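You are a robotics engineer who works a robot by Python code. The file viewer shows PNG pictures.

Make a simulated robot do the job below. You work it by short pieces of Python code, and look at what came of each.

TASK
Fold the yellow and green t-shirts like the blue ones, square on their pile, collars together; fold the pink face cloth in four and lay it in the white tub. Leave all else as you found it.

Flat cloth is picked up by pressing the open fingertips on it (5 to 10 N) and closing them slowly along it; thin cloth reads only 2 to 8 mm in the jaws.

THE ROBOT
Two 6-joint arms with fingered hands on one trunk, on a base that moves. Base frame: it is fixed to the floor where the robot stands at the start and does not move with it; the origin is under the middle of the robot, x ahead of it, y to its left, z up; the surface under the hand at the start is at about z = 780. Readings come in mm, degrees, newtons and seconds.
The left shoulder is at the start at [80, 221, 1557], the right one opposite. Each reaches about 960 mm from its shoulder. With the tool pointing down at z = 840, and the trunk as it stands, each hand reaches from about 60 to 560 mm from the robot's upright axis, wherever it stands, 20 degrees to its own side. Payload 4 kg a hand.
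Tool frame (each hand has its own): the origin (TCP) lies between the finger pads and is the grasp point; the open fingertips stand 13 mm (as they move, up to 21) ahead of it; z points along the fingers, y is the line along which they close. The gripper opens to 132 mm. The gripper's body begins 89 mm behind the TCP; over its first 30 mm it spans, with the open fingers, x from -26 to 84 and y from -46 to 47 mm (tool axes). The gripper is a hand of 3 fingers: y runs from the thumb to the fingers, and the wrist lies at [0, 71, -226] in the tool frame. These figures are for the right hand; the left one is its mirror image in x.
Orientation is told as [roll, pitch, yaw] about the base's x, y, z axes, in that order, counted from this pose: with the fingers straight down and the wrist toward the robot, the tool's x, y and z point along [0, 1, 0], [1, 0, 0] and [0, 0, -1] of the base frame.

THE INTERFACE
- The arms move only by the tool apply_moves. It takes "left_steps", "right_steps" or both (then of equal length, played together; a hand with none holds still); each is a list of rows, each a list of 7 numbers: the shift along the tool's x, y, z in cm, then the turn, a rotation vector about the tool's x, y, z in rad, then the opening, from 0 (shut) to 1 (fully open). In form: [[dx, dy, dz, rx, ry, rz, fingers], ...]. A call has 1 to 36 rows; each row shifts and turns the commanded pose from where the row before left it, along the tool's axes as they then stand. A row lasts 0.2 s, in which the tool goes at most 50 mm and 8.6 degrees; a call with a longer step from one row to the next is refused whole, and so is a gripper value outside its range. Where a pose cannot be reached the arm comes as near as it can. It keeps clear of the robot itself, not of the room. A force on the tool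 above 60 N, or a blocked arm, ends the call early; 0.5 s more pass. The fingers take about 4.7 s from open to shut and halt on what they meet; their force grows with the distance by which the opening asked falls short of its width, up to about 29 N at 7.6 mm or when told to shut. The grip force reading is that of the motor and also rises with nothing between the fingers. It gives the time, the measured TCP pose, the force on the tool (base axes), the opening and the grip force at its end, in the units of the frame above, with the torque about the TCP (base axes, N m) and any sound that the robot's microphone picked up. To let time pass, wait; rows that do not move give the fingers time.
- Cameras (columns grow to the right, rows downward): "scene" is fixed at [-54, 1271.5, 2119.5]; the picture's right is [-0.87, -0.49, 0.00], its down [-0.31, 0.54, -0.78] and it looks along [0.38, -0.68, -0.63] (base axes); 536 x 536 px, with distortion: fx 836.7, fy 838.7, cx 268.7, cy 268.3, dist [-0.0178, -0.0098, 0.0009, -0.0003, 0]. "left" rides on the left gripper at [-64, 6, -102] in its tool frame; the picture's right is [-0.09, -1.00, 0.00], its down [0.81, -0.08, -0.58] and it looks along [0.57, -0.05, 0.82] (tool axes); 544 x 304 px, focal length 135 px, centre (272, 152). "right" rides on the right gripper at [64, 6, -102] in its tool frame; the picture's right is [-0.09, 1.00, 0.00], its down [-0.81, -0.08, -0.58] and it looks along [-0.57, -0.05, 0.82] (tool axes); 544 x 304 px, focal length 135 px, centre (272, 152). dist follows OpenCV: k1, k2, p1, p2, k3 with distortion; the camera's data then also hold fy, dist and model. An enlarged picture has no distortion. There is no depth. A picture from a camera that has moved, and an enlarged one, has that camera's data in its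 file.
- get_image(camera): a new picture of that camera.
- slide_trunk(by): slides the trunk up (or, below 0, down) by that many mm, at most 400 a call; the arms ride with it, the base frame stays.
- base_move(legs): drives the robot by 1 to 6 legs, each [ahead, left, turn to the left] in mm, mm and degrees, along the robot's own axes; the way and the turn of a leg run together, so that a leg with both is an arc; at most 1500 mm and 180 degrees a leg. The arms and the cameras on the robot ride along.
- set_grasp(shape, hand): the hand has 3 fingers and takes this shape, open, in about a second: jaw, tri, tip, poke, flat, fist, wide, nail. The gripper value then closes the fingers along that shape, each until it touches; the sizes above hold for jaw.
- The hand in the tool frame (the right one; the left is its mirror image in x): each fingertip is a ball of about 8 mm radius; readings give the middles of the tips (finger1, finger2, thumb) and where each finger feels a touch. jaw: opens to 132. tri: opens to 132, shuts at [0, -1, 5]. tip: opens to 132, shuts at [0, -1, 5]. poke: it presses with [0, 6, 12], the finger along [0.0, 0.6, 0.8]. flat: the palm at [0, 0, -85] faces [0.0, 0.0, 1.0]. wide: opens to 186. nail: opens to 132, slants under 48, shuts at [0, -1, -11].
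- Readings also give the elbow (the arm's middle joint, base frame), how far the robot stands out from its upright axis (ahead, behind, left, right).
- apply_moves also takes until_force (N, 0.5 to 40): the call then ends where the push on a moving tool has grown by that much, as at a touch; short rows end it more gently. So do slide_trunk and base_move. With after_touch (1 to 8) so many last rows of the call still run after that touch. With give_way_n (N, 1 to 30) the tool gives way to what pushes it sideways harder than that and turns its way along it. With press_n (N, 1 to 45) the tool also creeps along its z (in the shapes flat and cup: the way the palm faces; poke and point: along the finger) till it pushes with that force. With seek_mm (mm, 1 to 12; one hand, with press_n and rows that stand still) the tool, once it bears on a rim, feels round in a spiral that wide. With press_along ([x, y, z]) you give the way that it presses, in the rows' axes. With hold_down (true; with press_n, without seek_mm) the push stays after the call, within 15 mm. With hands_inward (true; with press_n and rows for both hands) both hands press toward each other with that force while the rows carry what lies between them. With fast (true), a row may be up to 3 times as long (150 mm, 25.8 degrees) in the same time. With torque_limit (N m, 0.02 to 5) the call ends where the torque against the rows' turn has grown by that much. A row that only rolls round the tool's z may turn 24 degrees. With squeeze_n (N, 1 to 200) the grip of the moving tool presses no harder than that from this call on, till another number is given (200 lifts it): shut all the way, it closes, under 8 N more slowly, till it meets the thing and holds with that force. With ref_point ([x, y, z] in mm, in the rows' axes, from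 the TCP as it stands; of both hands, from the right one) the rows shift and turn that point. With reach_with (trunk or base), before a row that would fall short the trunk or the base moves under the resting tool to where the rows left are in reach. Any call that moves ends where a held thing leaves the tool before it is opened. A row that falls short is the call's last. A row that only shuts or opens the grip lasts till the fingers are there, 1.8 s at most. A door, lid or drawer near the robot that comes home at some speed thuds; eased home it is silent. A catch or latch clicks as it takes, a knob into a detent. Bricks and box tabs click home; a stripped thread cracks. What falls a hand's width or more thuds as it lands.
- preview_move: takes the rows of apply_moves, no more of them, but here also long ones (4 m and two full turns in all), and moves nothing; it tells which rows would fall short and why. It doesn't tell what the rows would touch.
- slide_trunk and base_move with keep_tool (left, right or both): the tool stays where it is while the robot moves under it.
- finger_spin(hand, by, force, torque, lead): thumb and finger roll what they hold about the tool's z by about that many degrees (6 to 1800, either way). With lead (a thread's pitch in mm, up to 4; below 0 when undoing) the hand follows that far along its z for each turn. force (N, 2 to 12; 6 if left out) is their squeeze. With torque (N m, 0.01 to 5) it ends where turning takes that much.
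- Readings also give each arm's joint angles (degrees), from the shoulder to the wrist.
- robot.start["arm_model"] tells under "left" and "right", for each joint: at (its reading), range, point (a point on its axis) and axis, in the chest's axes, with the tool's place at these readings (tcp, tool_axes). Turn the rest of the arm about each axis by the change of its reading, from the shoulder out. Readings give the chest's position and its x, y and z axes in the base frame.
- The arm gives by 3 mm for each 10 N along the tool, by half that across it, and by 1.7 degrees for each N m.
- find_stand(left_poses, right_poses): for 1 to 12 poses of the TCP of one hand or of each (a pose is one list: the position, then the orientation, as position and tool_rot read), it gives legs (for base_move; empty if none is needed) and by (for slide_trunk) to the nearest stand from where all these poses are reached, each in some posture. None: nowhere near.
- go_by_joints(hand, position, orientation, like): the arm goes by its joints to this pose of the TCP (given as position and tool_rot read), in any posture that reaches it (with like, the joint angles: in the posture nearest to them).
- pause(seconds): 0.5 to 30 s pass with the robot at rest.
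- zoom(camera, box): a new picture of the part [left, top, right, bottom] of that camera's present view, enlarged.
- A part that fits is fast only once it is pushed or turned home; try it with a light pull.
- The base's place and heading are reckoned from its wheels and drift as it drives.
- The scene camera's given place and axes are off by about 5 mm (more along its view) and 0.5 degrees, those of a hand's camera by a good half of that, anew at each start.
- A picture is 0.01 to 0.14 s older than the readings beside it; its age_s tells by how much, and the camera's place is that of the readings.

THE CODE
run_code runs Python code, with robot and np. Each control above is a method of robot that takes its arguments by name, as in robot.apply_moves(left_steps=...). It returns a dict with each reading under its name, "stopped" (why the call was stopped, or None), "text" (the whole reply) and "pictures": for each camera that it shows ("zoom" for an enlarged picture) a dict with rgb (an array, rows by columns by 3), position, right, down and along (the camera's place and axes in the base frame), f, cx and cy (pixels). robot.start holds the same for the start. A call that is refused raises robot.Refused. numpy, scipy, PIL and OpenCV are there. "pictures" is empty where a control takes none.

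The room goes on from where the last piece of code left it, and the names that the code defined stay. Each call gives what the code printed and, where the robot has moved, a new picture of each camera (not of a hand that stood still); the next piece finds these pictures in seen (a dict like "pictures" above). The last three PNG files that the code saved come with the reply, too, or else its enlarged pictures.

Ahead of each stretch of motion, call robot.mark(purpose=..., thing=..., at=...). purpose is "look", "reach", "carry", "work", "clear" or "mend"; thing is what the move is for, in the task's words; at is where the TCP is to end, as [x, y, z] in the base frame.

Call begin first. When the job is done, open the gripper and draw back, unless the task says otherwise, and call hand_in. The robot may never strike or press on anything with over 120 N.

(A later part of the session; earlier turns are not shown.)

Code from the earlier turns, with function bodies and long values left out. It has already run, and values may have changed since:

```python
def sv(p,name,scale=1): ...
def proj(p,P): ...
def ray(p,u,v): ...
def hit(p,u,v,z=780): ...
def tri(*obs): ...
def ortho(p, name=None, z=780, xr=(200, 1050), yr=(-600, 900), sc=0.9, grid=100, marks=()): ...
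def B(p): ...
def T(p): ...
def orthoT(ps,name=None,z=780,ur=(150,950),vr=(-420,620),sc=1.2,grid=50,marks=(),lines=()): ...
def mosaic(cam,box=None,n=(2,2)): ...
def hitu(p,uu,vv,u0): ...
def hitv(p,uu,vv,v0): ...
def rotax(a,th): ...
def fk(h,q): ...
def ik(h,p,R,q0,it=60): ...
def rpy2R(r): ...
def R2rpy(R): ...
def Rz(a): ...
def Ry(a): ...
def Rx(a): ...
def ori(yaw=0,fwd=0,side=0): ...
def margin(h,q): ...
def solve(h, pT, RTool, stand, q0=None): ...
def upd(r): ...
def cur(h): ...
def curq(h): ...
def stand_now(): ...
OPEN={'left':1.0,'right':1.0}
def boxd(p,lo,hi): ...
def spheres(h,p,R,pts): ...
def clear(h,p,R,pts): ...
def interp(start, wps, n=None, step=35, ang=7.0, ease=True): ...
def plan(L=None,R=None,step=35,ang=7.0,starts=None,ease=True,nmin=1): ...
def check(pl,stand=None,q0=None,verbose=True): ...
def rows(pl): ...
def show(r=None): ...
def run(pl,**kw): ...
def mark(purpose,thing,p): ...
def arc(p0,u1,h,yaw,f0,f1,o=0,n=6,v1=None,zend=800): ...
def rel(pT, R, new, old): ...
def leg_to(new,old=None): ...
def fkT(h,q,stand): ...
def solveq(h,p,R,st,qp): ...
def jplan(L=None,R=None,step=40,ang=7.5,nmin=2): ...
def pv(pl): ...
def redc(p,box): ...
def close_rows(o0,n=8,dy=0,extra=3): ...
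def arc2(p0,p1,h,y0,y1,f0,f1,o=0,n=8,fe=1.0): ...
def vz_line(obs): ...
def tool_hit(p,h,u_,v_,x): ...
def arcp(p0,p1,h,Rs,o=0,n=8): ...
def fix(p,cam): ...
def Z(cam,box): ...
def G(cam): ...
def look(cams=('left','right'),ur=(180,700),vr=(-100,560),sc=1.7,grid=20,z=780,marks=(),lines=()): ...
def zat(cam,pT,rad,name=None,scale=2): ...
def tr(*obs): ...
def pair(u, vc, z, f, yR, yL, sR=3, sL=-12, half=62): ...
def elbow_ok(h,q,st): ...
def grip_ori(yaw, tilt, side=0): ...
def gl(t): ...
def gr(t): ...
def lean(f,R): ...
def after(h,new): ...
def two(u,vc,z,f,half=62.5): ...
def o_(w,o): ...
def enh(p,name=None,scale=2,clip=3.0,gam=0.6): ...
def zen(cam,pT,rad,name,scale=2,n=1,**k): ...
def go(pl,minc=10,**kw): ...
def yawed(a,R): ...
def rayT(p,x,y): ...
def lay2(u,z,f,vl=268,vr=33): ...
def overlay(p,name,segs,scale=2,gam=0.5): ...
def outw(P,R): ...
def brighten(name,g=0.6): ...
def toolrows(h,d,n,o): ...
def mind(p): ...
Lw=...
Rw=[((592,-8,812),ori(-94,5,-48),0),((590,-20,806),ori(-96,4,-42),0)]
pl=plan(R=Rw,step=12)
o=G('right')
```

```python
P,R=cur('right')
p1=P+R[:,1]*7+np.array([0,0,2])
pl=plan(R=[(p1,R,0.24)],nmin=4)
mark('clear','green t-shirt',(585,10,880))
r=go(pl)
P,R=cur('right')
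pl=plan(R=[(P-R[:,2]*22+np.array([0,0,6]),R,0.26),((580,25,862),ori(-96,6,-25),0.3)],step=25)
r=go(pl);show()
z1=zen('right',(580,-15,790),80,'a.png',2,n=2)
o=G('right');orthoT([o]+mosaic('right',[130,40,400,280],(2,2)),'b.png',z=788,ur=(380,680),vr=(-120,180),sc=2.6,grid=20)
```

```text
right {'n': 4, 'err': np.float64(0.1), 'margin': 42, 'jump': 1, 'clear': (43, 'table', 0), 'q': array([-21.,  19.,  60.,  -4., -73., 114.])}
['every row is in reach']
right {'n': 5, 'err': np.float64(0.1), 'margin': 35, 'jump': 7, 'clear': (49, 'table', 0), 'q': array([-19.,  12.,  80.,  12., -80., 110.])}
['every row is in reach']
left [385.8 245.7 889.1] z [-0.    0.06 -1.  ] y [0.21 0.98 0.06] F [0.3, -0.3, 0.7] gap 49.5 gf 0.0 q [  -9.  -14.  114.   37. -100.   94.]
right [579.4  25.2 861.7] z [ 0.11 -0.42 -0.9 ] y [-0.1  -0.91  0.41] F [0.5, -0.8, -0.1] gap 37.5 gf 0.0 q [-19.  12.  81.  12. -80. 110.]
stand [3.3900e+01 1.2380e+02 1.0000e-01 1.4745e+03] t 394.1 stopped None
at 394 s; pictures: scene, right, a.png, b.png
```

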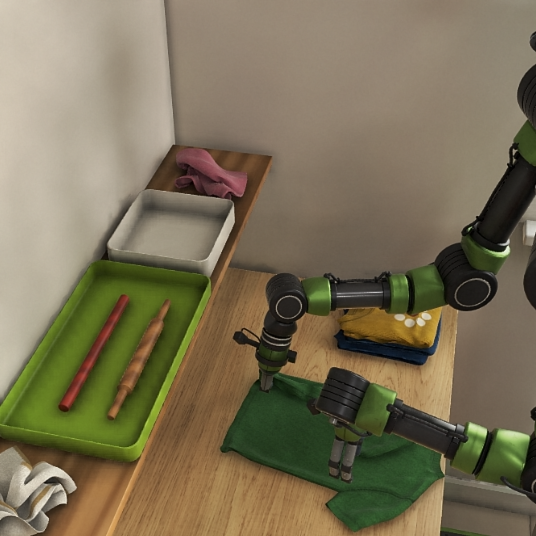

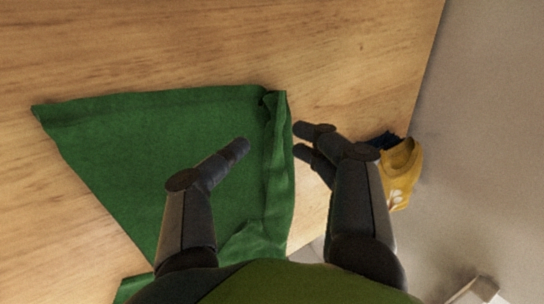

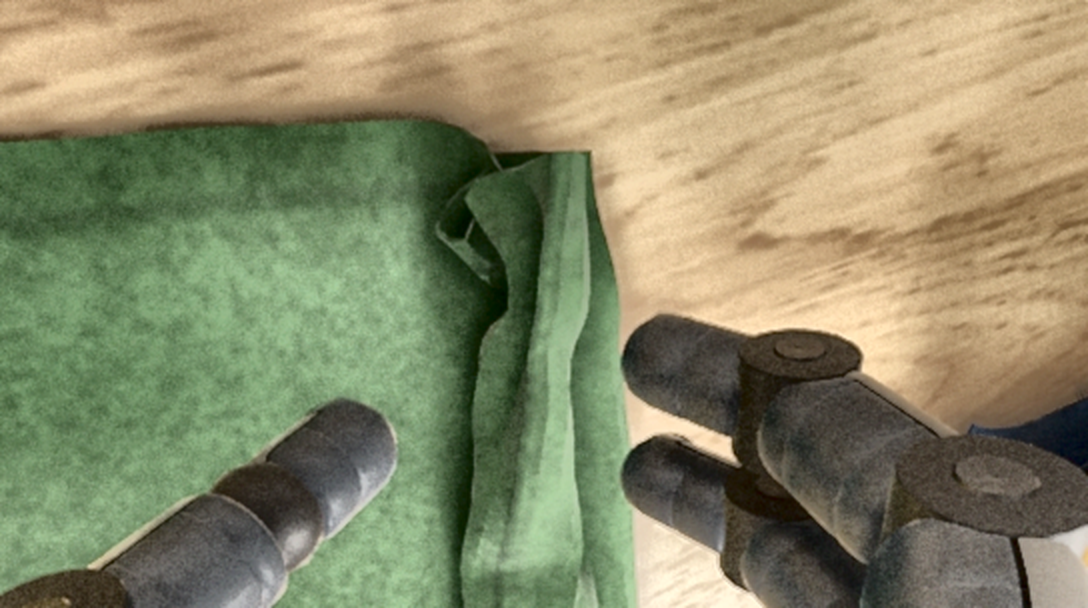

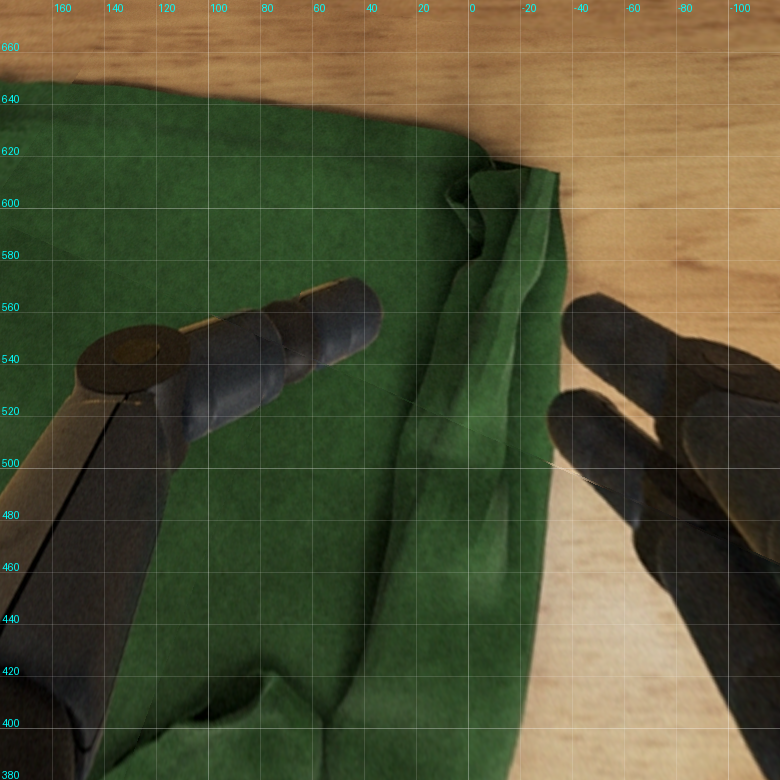

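```python
z1=zen('right',(615,180,790),70,'a.png',2,n=3)
z2=zen('scene',(600,180,790),80,'b.png',2,n=3)
z3=zen('left',(370,260,785),110,'c.png',2,n=3)
```

```text
at 394 s; pictures: a.png, b.png, c.png
```

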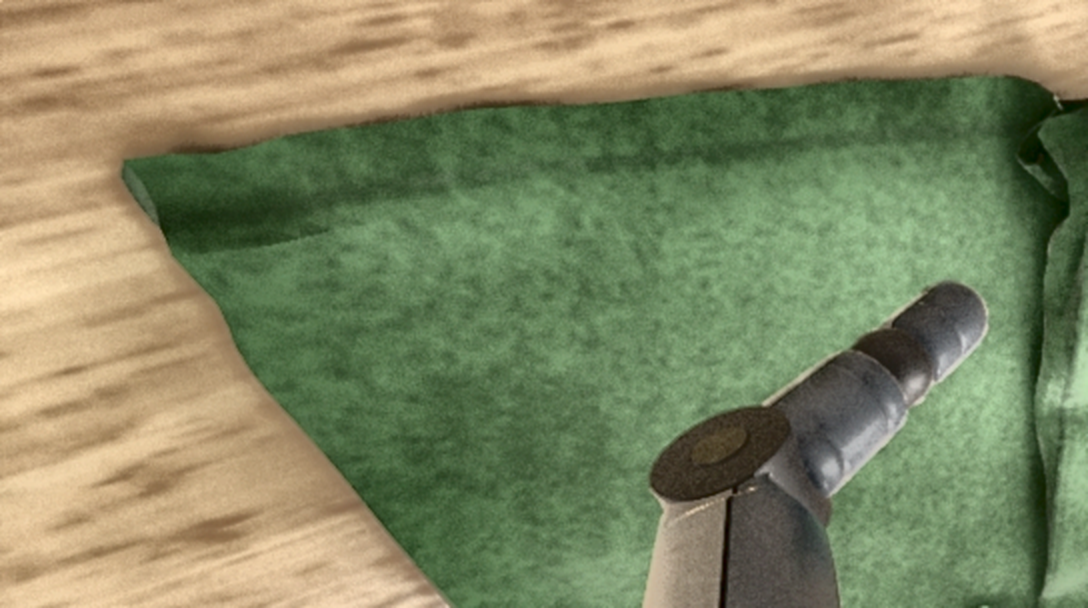

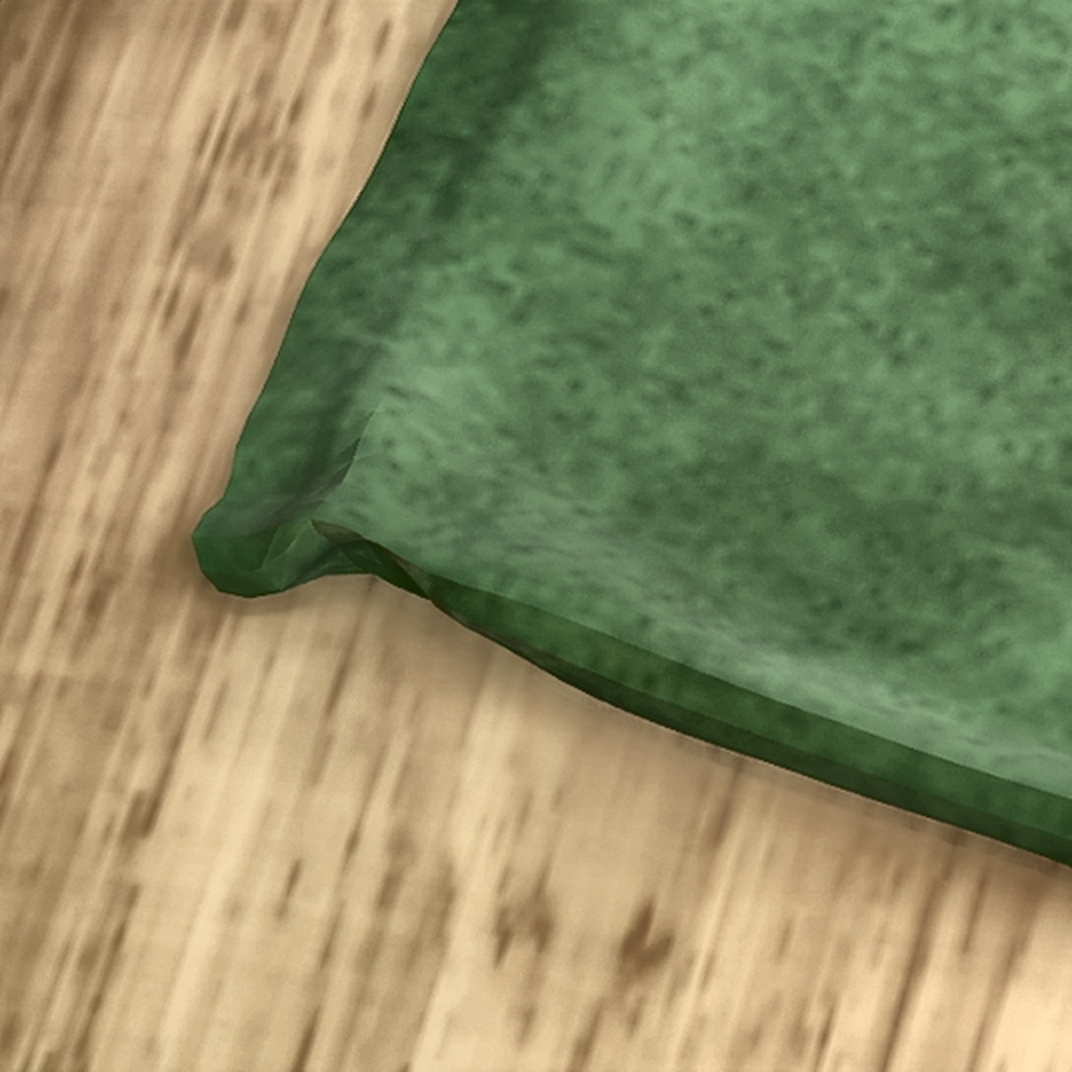

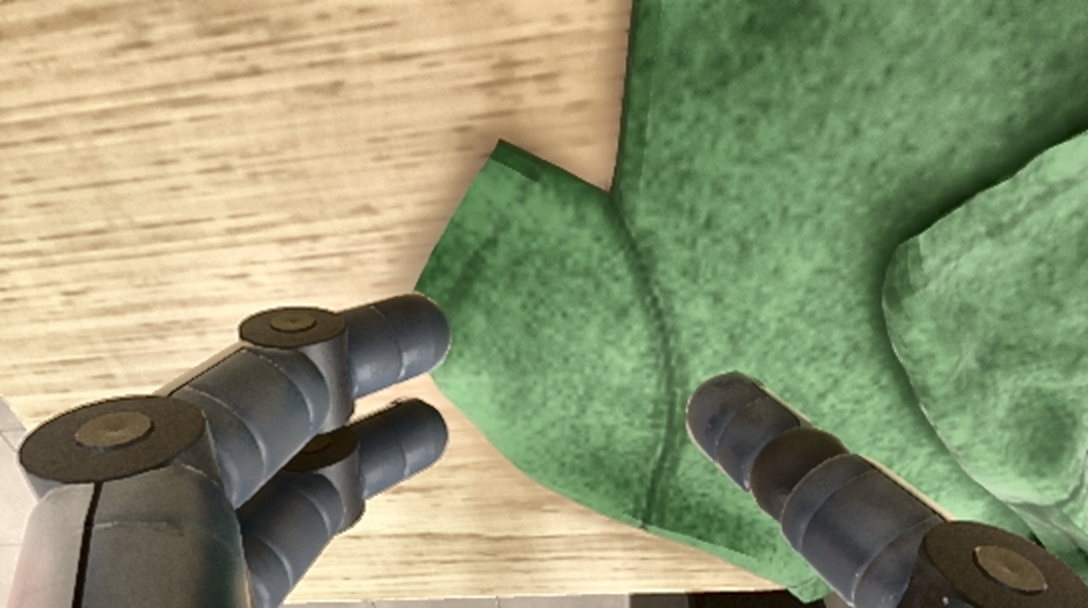

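```python
print('hem corner',tr((z1,128,160),(z2,205,540)))
def simul(Lw,Rw,starts=None,stand=None,q0=None):
    pl=plan(L=Lw,R=Rw,step=25,starts=starts);rs=check(pl,stand=stand,q0=q0);print('mind',mind(pl).min());return pl,rs
# option C: right at hem (fingers inside), left at sleeve
Lc=[((388,285,850),ori(62,0,0),.36),((390,292,801),ori(58,0,0),.36),((381,280,792),ori(58,0,0),0),((378,262,850),ori(64,0,5),0),((370,200,900),ori(74,0,22),0),((362,130,875),ori(82,0,40),0),((357,88,822),ori(86,0,50),0)]
Rc=[((600,150,850),ori(-98,6,3),.34),((612,186,801),ori(-98,6,3),.34),((611,176,792),ori(-98,6,3),0),((610,172,820),ori(-98,5,6),0),((607,150,845),ori(-97,4,18),0),((604,122,840),ori(-96,3,28),0),((601,106,816),ori(-96,3,35),0)]
print('C');pl,rs=simul(Lc,Rc)
# option B: left at hem, right at sleeve
Lb=[((590,200,850),ori(80,4,0),.34),((612,186,801),ori(82,4,0),.34),((611,176,792),ori(82,4,0),0),((610,172,820),ori(82,4,6),0),((607,150,845),ori(82,4,20),0),((604,122,840),ori(82,4,35),0),((601,106,816),ori(82,4,45),0)]
Rb=[((388,200,860),ori(-110,0,10),.36),((390,292,801),ori(-118,0,10),.36),((381,280,792),ori(-118,0,10),0),((378,262,850),ori(-112,0,12),0),((370,200,900),ori(-104,0,22),0),((362,130,875),ori(-98,0,30),0),((357,88,822),ori(-95,0,35),0)]
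print('B');pl,rs=simul(Lb,Rb)
```

```text
[650. 189. 787.] [0.3 0.3]
hem corner [649.93958133 188.51291615 787.10394421]
C
left {'n': 21, 'err': np.float64(0.0), 'margin': 5, 'jump': 11, 'clear': (44, 'table', 9), 'q': array([-57.,  14.,  65.,  -3., -89., 145.])}
right {'n': 21, 'err': np.float64(0.0), 'margin': 36, 'jump': 9, 'clear': (44, 'table', 9), 'q': array([ -2.,  22.,  42.,  80., -76.,  68.])}
arm-arm -33
mind 98.0
B
left {'n': 28, 'err': np.float64(27.1), 'margin': 15, 'jump': 16, 'clear': (11, 'shelf', 22), 'q': array([-36.,  42.,  22.,  -3., -69., 118.])}
right {'n': 28, 'err': np.float64(0.1), 'margin': 15, 'jump': 10, 'clear': (43, 'table', 16), 'q': array([  1., -18.,  90.,  76., -83.,  77.])}
arm-arm 29
mind 10.0
at 394 s; pictures: none, as the robot has not moved
```

```python
def armgap(wl,wr,ql,qr,stand=None):
    stand=stand or stand_now()
    a=solve('left',np.array(wl[0],float),wl[1],stand,ql);b=solve('right',np.array(wr[0],float),wr[1],stand,qr)
    A=spheres('left',np.array(wl[0],float),wl[1],a[2]);Bq=spheres('right',np.array(wr[0],float),wr[1],b[2])
    d=(np.linalg.norm(A[0][:,None]-Bq[0][None],axis=-1)-A[1][:,None]-Bq[1][None]).min()
    return round(d),round(a[1],1),round(b[1],1),round(margin('left',a[0])),round(margin('right',b[0])),np.round(b[2][:],0) if False else ''
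ql=np.array([-57,14,65,-3,-89,145.]);qr=np.array([-2,22,42,80,-76,68.])
for sd in (25,35,45):
  for fw in (0,15,25):
    for rs_ in (20,35):
        print(sd,fw,rs_,armgap(((357,88,822),ori(80,fw,sd)),((601,106,816),ori(-96,3,rs_)),ql,qr))
```

```text
25 0 20 (14, np.float64(0.1), np.float64(0.0), 33, 45, '')
25 0 35 (39, np.float64(0.1), np.float64(0.0), 33, 39, '')
25 15 20 (30, np.float64(0.0), np.float64(0.0), 41, 45, '')
25 15 35 (52, np.float64(0.0), np.float64(0.0), 41, 39, '')
25 25 20 (43, np.float64(0.0), np.float64(0.0), 42, 45, '')
25 25 35 (61, np.float64(0.0), np.float64(0.0), 42, 39, '')
35 0 20 (-20, np.float64(0.0), np.float64(0.0), 28, 45, '')
35 0 35 (2, np.float64(0.0), np.float64(0.0), 28, 39, '')
35 15 20 (0, np.float64(0.0), np.float64(0.0), 35, 45, '')
35 15 35 (22, np.float64(0.0), np.float64(0.0), 35, 39, '')
35 25 20 (18, np.float64(0.0), np.float64(0.0), 40, 45, '')
35 25 35 (36, np.float64(0.0), np.float64(0.0), 40, 39, '')
45 0 20 (-40, np.float64(0.0), np.float64(0.0), 25, 45, '')
45 0 35 (-25, np.float64(0.0), np.float64(0.0), 25, 39, '')
45 15 20 (-16, np.float64(0.1), np.float64(0.0), 29, 45, '')
45 15 35 (3, np.float64(0.1), np.float64(0.0), 29, 39, '')
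45 25 20 (6, np.float64(0.0), np.float64(0.0), 34, 45, '')
45 25 35 (24, np.float64(0.0), np.float64(0.0), 34, 39, '')
at 394 s; pictures: none, as the robot has not moved
```

```python
Lw=[((380,290,855),ori(75,0,2),.36),((376,309,803),ori(74,0,0),.36)]
Rw=[((606,160,848),ori(-98,6,-6),.33),((617,187,803),ori(-98,6,-2),.33)]
pl,rs=simul(Lw,Rw)
st={'left':(np.array([372,295,792.]),ori(74,0,0),0),'right':(np.array([616,176,792.]),ori(-98,6,-2),0)}
Lf=[((370,280,845),ori(75,2,5),0),((362,215,900),ori(78,8,16),0),((353,135,880),ori(82,14,26),0),((347,82,828),ori(84,18,31),0)]
Rf=[((615,172,818),ori(-98,5,4),0),((612,150,843),ori(-97,4,17),0),((609,124,840),ori(-96,3,28),0),((606,108,820),ori(-96,3,35),0)]
pl2,rs2=simul(Lf,Rf,starts=st,q0={h:rs[h]['q'] for h in ('left','right')})
```

```text
left {'n': 9, 'err': np.float64(0.0), 'margin': 12, 'jump': 5, 'clear': (55, 'table', 9), 'q': array([   7.,  -14.,   98.,   37., -100.,   69.])}
right {'n': 9, 'err': np.float64(0.0), 'margin': 36, 'jump': 8, 'clear': (39, 'shelf', 7), 'q': array([-25.,  26.,  48.,  37., -53., 104.])}
arm-arm 106
mind 105.0
left {'n': 13, 'err': np.float64(0.0), 'margin': 18, 'jump': 8, 'clear': (44, 'table', 0), 'q': array([-62.,  -3.,  91.,  -4., -75., 137.])}
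right {'n': 13, 'err': np.float64(0.2), 'margin': 39, 'jump': 5, 'clear': (43, 'shelf', 5), 'q': array([ -2.,  23.,  42.,  80., -76.,  68.])}
arm-arm 28
mind 123.0
at 394 s; pictures: none, as the robot has not moved
```

```python
mark('reach','green t-shirt',(376,309,803))
r=go(pl);show()
z1=zen('right',(615,185,790),70,'a.png',2,n=2)
z3=zen('left',(370,300,785),80,'c.png',2,n=2)
```

```text
left {'n': 9, 'err': np.float64(0.0), 'margin': 12, 'jump': 5, 'clear': (55, 'table', 9), 'q': array([   7.,  -14.,   98.,   37., -100.,   69.])}
right {'n': 9, 'err': np.float64(0.0), 'margin': 36, 'jump': 8, 'clear': (39, 'shelf', 7), 'q': array([-25.,  26.,  48.,  37., -53., 104.])}
arm-arm 106
['every row is in reach']
left [375.9 310.  803.5] z [-0.  0. -1.] y [0.28 0.96 0.  ] F [0.7, -0.4, 1.1] gap 49.2 gf 0.0 q [   6.  -14.   99.   37. -100.   69.]
right [617.1 186.8 803. ] z [ 0.11 -0.04 -0.99] y [-0.14 -0.99  0.02] F [0.9, -0.5, 0.3] gap 41.4 gf 0.1 q [-25.  25.  50.  36. -54. 104.]
stand [3.3900e+01 1.2380e+02 1.0000e-01 1.4745e+03] t 396.4 stopped None
at 396 s; pictures: scene, right, left, a.png, c.png
```

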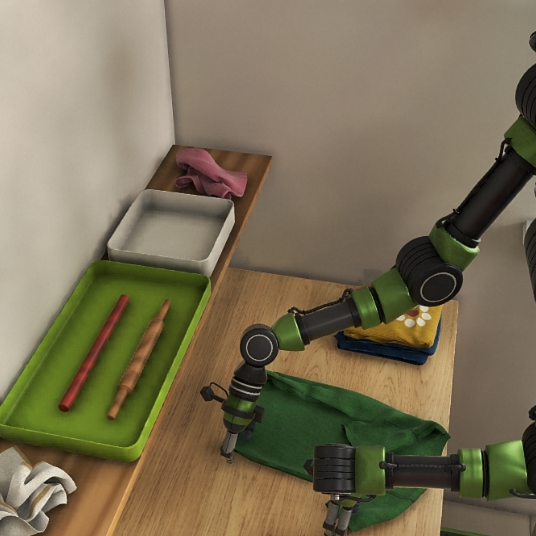

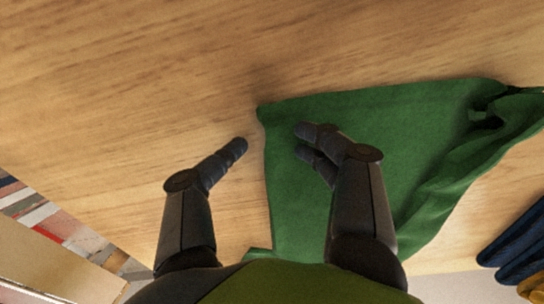

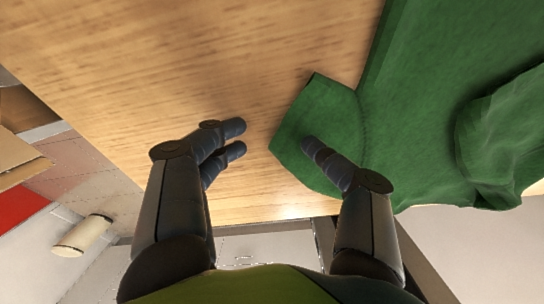

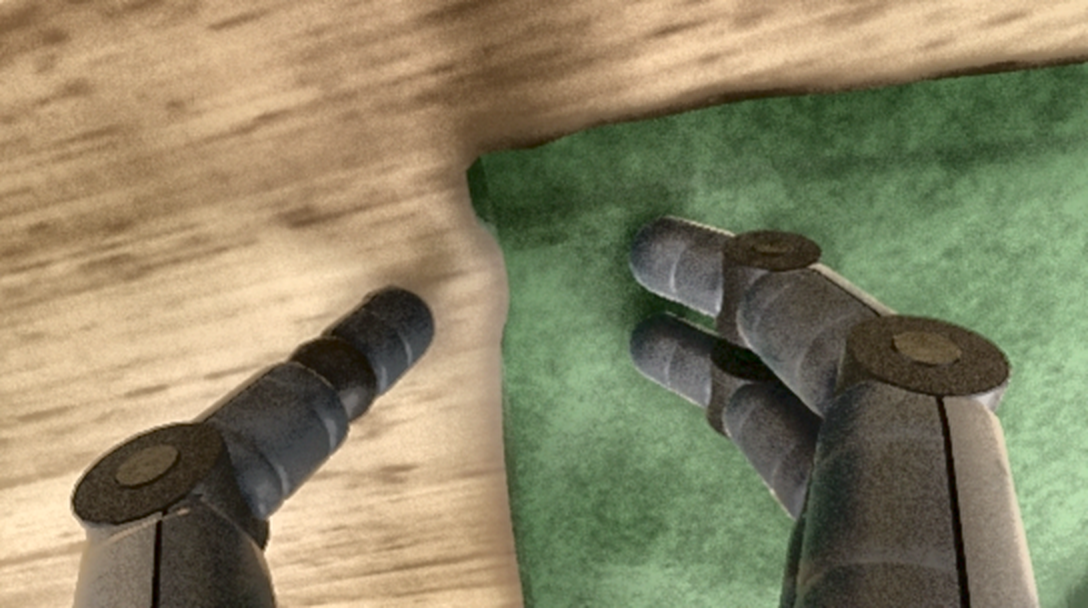

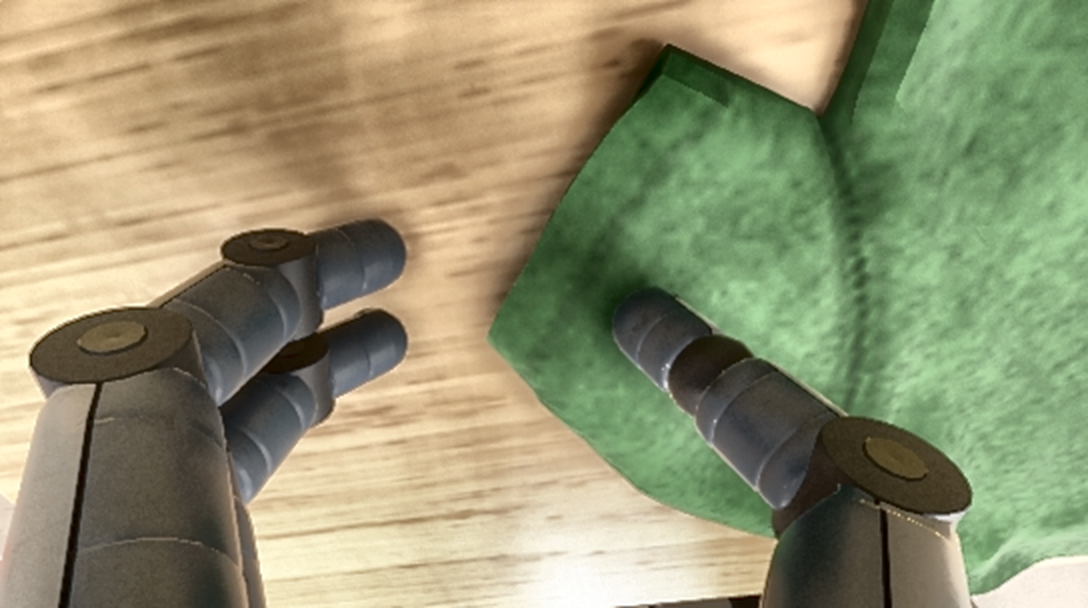

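```python
L=[[0,0,0,0,0,0,.36]]*4+close_rows(.36,9,-16)
R=[[0,0,0,0,0,0,.33]]*4+close_rows(.33,9,13)
r=upd(robot.apply_moves(left_steps=L,right_steps=R,press_n=7));OPEN['left']=OPEN['right']=0;show()
z1=zen('right',(615,180,790),70,'a.png',2,n=2)
z3=zen('left',(370,290,785),80,'c.png',2,n=2)
```

```text
left [371.3 293.6 795.3] z [-0.  0. -1.] y [0.28 0.96 0.  ] F [0.7, -1.0, 4.7] gap 0.0 gf 28.6 q [  3. -15.  98.  38. -96.  70.]
right [617.6 175.3 793.1] z [ 0.1  -0.03 -0.99] y [-0.14 -0.99  0.02] F [-1.8, 1.7, 7.9] gap 11.4 gf 29.3 q [-24.  25.  48.  38. -53. 102.]
stand [3.3900e+01 1.2380e+02 1.0000e-01 1.4744e+03] t 400.2 stopped None
at 400 s; pictures: scene, right, left, a.png, c.png
```

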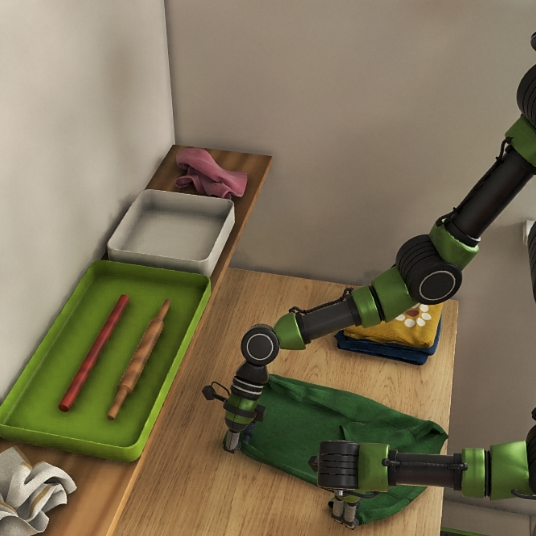

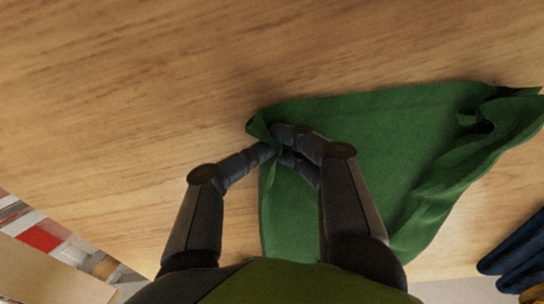

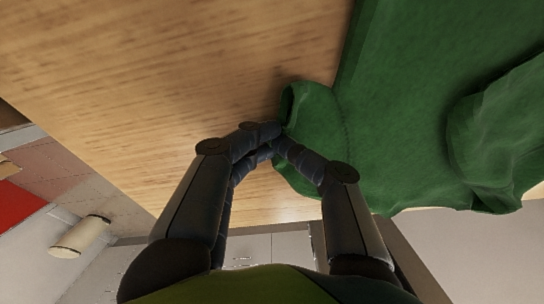

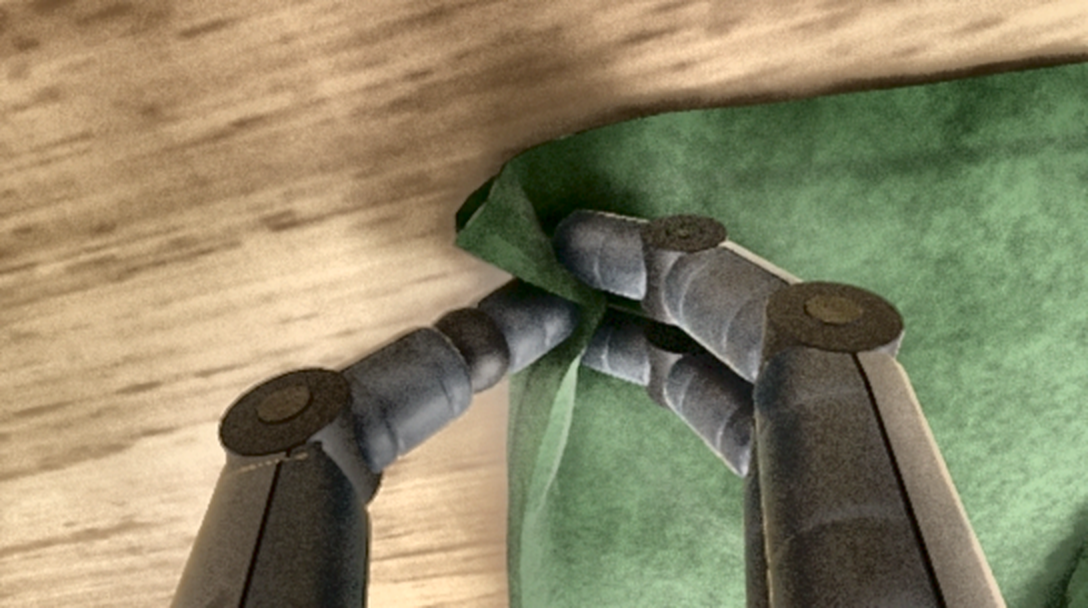

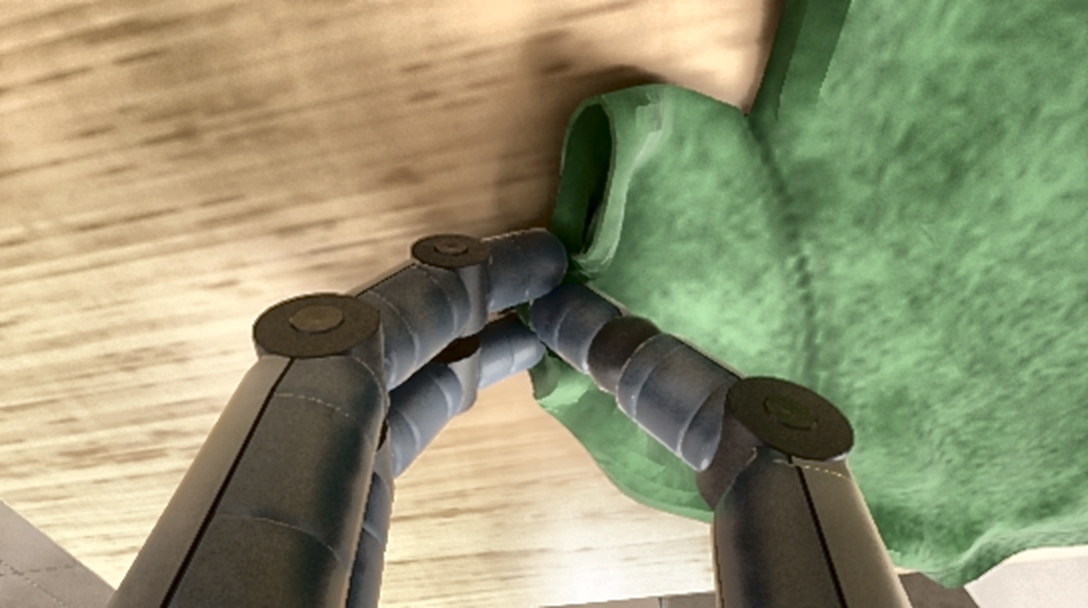

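```python
mark('work','green t-shirt',(347,82,828))
pl=plan(L=[((370,286,830),ori(75,1,3),0)],R=[((616,173,812),ori(-98,5,3),0)],step=15)
r=go(pl);show()
z3=zen('left',(370,280,810),80,'c.png',2,n=2)
z2=zen('scene',(370,280,800),80,'b.png',2,n=2)
```

```text
left {'n': 4, 'err': np.float64(0.1), 'margin': 17, 'jump': 3, 'clear': (47, 'table', 0), 'q': array([ -1., -17., 105.,  36., -98.,  77.])}
right {'n': 4, 'err': np.float64(0.1), 'margin': 45, 'jump': 2, 'clear': (45, 'table', 0), 'q': array([-22.,  23.,  53.,  43., -57., 100.])}
arm-arm 129
['every row is in reach']
left [370.2 286.5 829. ] z [ 0.02  0.05 -1.  ] y [0.26 0.96 0.06] F [0.4, -0.6, 0.3] gap 0.0 gf 28.8 q [ -1. -17. 106.  36. -97.  78.]
right [615.6 171.4 808.5] z [ 0.09  0.05 -0.99] y [-0.14 -0.99 -0.06] F [0.5, -0.2, -0.6] gap 10.2 gf 29.1 q [-22.  23.  54.  43. -57. 100.]
stand [3.3900e+01 1.2380e+02 1.0000e-01 1.4745e+03] t 401.8 stopped None
at 402 s; pictures: scene, right, left, c.png, b.png
```

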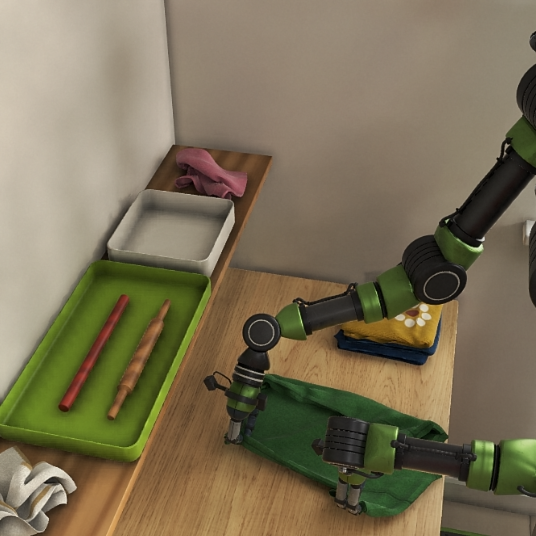

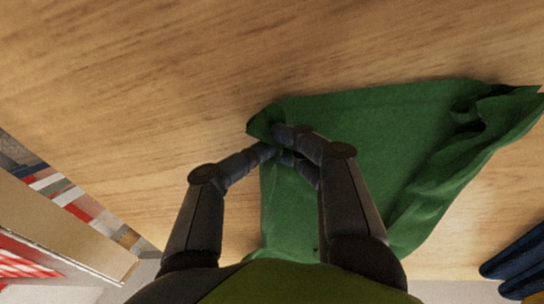

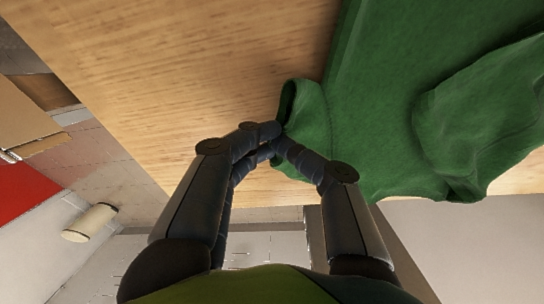

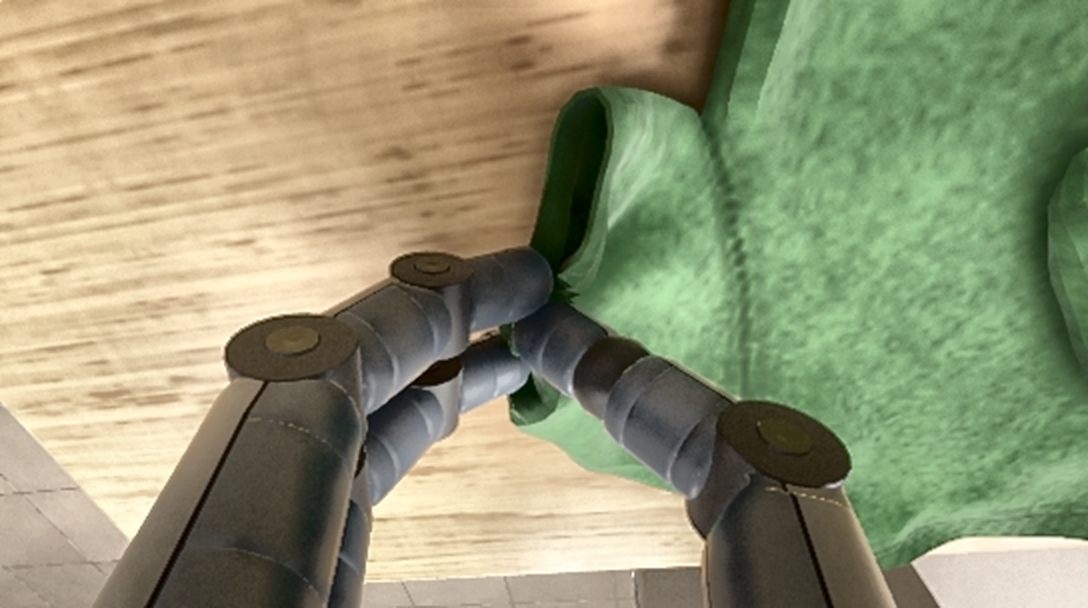

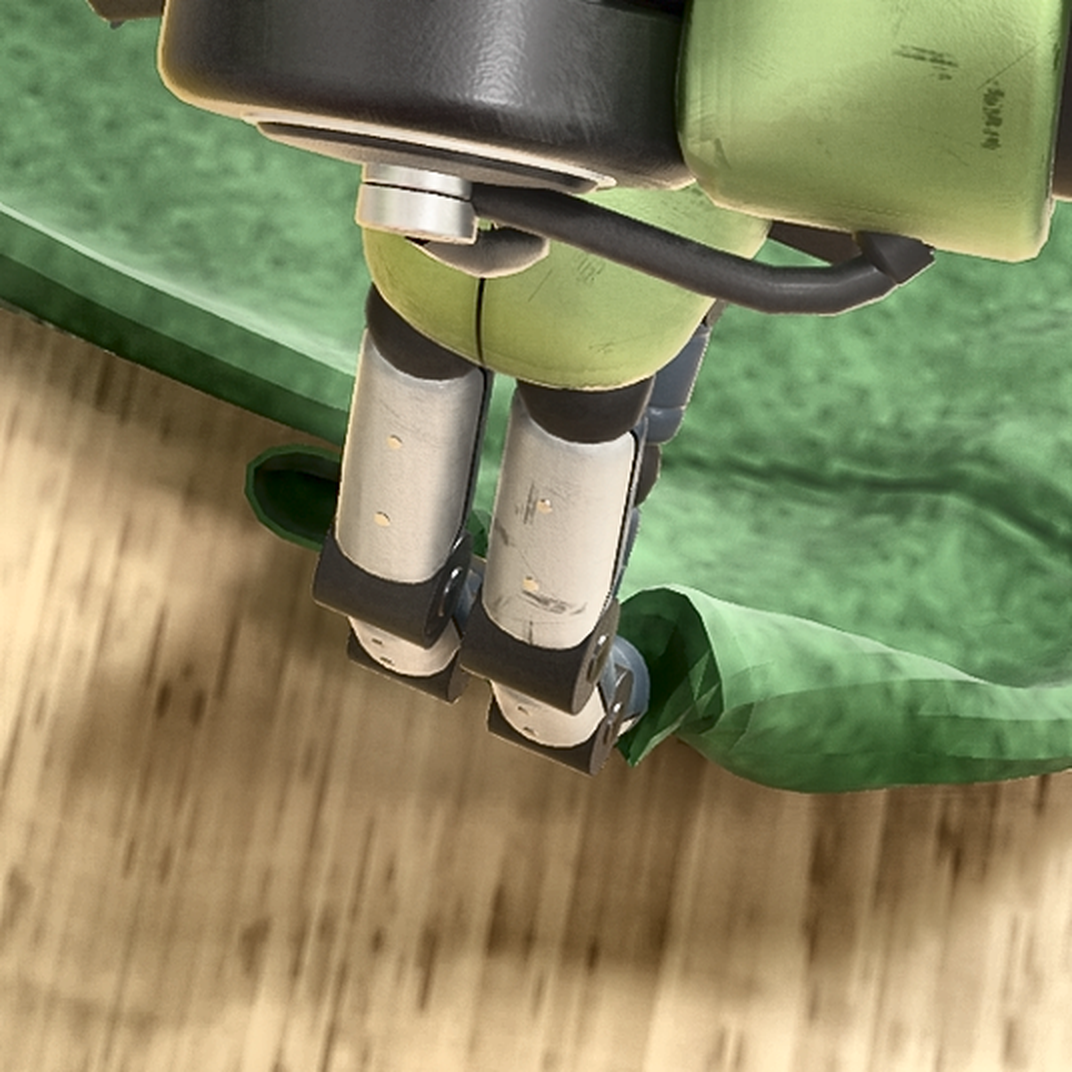

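```python
Lf=[((367,258,868),ori(76,4,9),0),((361,205,893),ori(78,8,17),0),((354,145,874),ori(82,14,26),0),((349,104,838),ori(84,18,31),0)]
Rf=[((614,163,830),ori(-98,5,10),0),((612,147,842),ori(-97,4,19),0),((609,127,838),ori(-96,3,28),0),((607,113,823),ori(-96,3,35),0)]
pl=plan(L=Lf,R=Rf,step=25)
r=go(pl);show()
o=look(('left','right','scene'),ur=(180,700),vr=(-160,360),sc=1.7,z=785)
```

```text
left {'n': 11, 'err': np.float64(0.0), 'margin': 18, 'jump': 8, 'clear': (79, 'table', 11), 'q': array([-59.,  -6.,  96.,  -4., -77., 134.])}
right {'n': 11, 'err': np.float64(0.1), 'margin': 39, 'jump': 5, 'clear': (46, 'shelf', 4), 'q': array([ -3.,  23.,  43.,  80., -76.,  69.])}
arm-arm 41
['every row is in reach']
left [348.6 103.8 838.2] z [ 0.31  0.49 -0.82] y [0.1  0.84 0.54] F [-0.7, 0.0, 1.1] gap 0.0 gf 28.9 q [-60.  -7.  97.  -4. -77. 135.]
right [606.7 112.7 823.6] z [ 0.05  0.57 -0.82] y [-0.1  -0.81 -0.57] F [0.6, 0.6, 0.2] gap 8.1 gf 29.0 q [ -3.  21.  45.  80. -76.  70.]
stand [3.3900e+01 1.2380e+02 1.0000e-01 1.4745e+03] t 404.7 stopped None
at 405 s; pictures: scene, right, left, a.png, b.png, c.png
```

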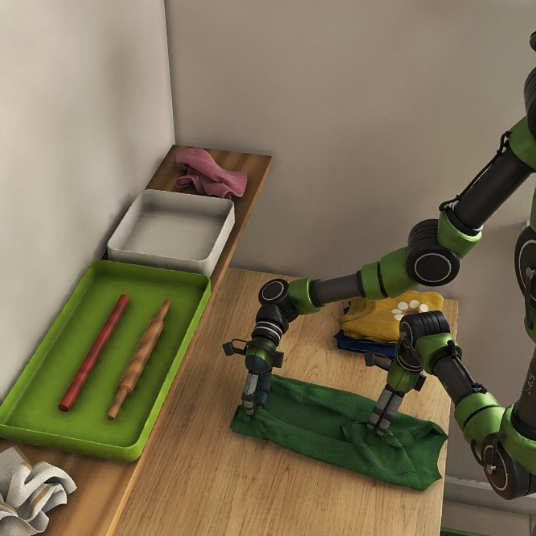

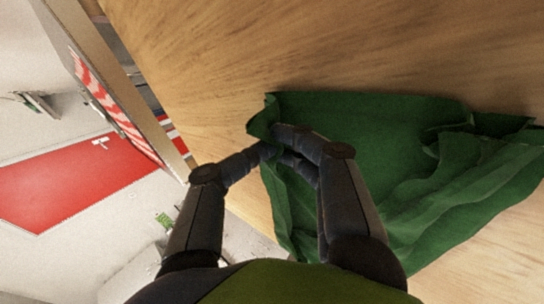

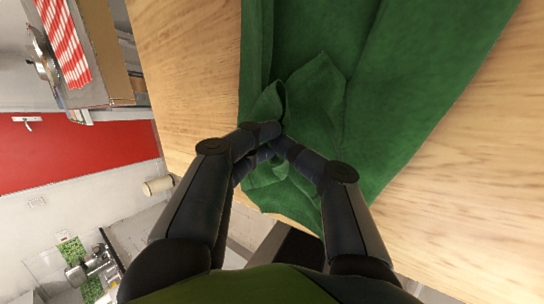

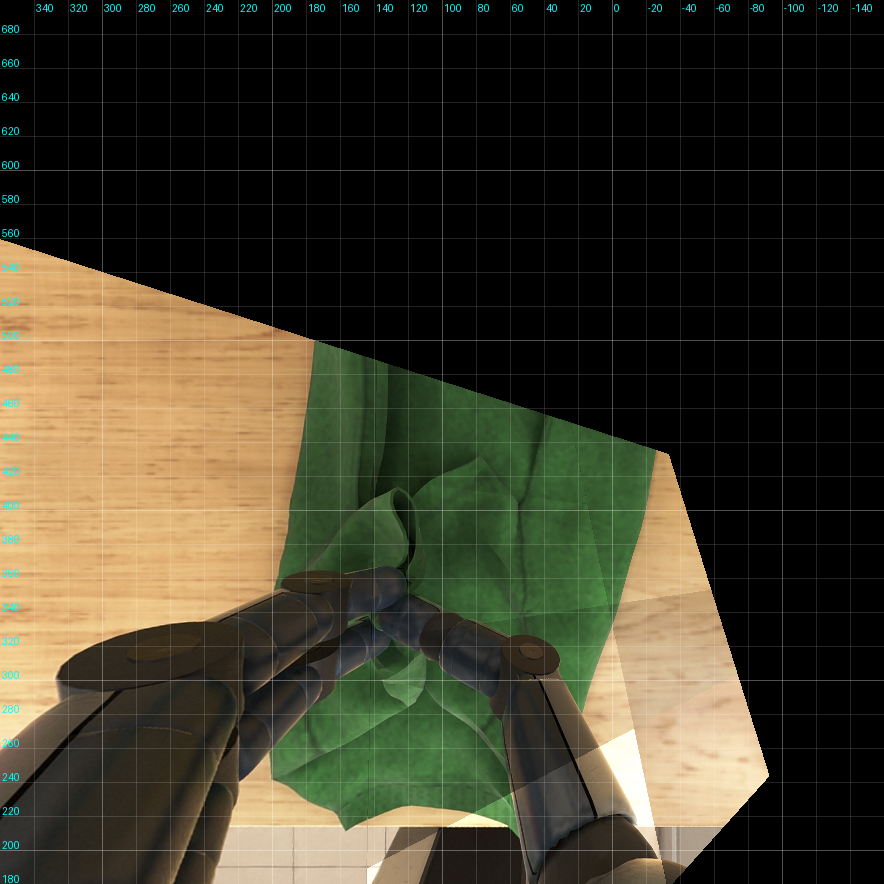

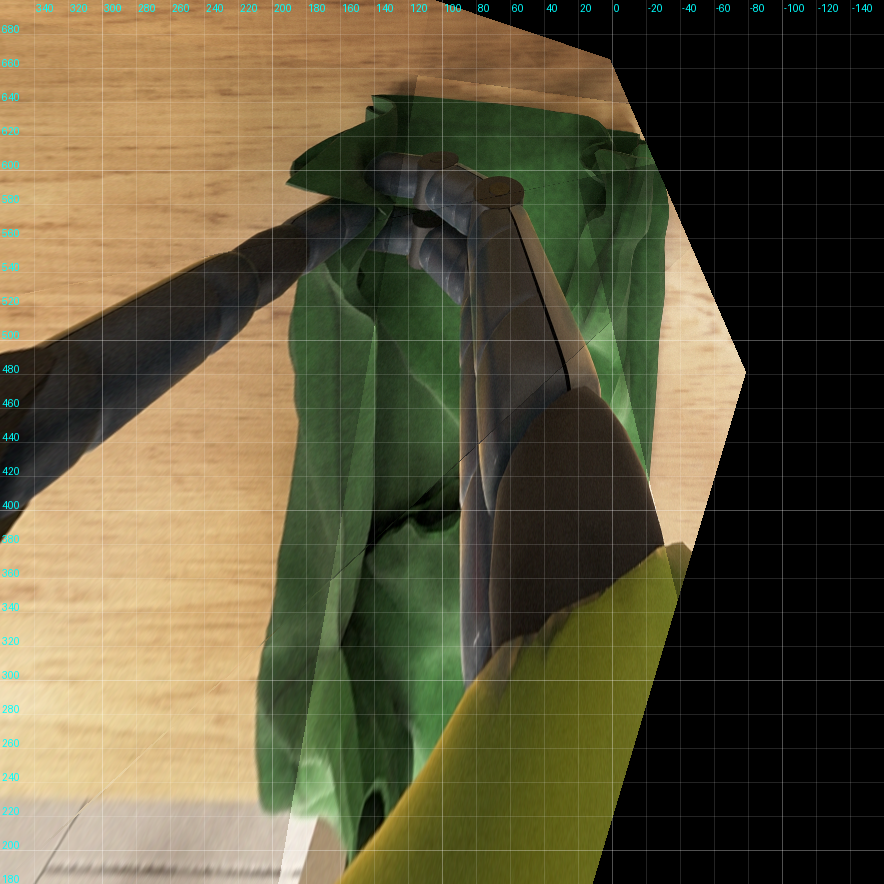

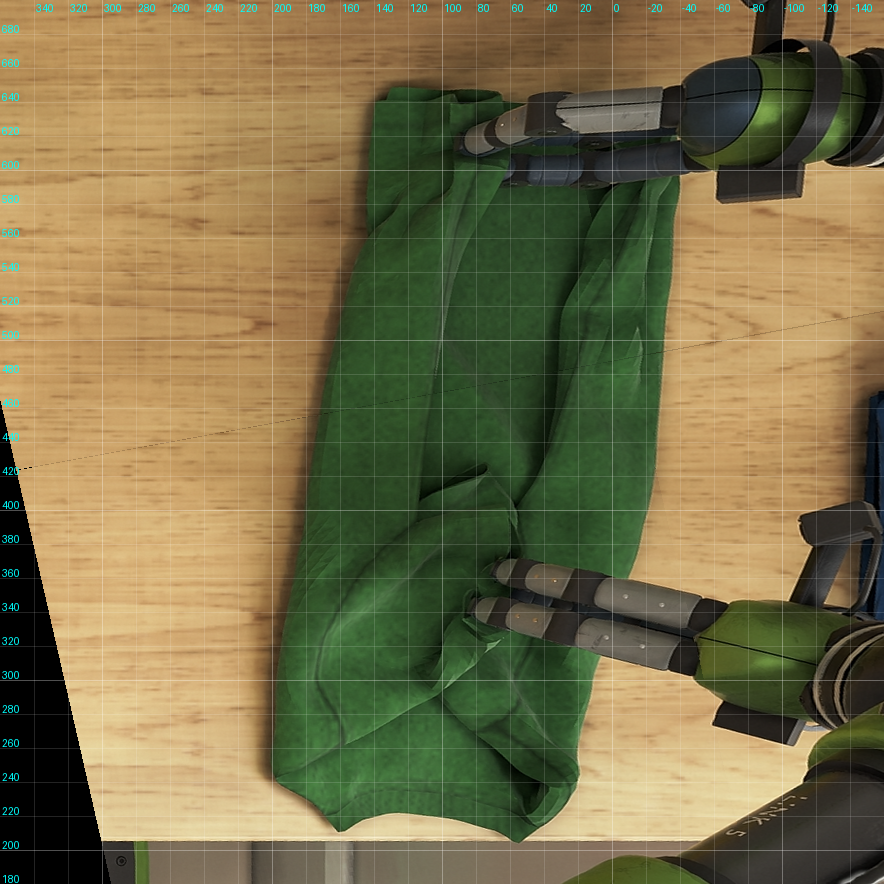

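```python
Lf=[((346,82,832),ori(85,19,31),0),((343,62,822),ori(86,20,31),0)]
Rf=[((606,108,818),ori(-96,3,36),0),((606,104,812),ori(-96,3,36),0)]
pl=plan(L=Lf,R=Rf,step=14)
r=go(pl);show()
o=look(('left','scene'),ur=(180,700),vr=(-160,360),sc=1.7,z=785)
```

```text
left {'n': 5, 'err': np.float64(0.1), 'margin': 31, 'jump': 2, 'clear': (62, 'table', 5), 'q': array([-65.,  -2.,  88.,  -7., -72., 141.])}
right {'n': 5, 'err': np.float64(0.1), 'margin': 34, 'jump': 2, 'clear': (52, 'table', 5), 'q': array([ -1.,  25.,  36.,  81., -77.,  64.])}
arm-arm 31
['every row is in reach']
left [343.2  61.8 821.6] z [ 0.34  0.48 -0.81] y [0.07 0.84 0.53] F [-0.9, 0.0, 1.2] gap 0.0 gf 29.3 q [-65.  -2.  88.  -8. -73. 141.]
right [605.6 103.9 811.9] z [ 0.05  0.58 -0.81] y [-0.11 -0.8  -0.58] F [0.8, 0.3, -0.4] gap 8.1 gf 28.5 q [ -1.  23.  40.  81. -77.  66.]
stand [3.3900e+01 1.2380e+02 1.0000e-01 1.4745e+03] t 406.9 stopped None
at 407 s; pictures: scene, right, left, a.png, b.png
```

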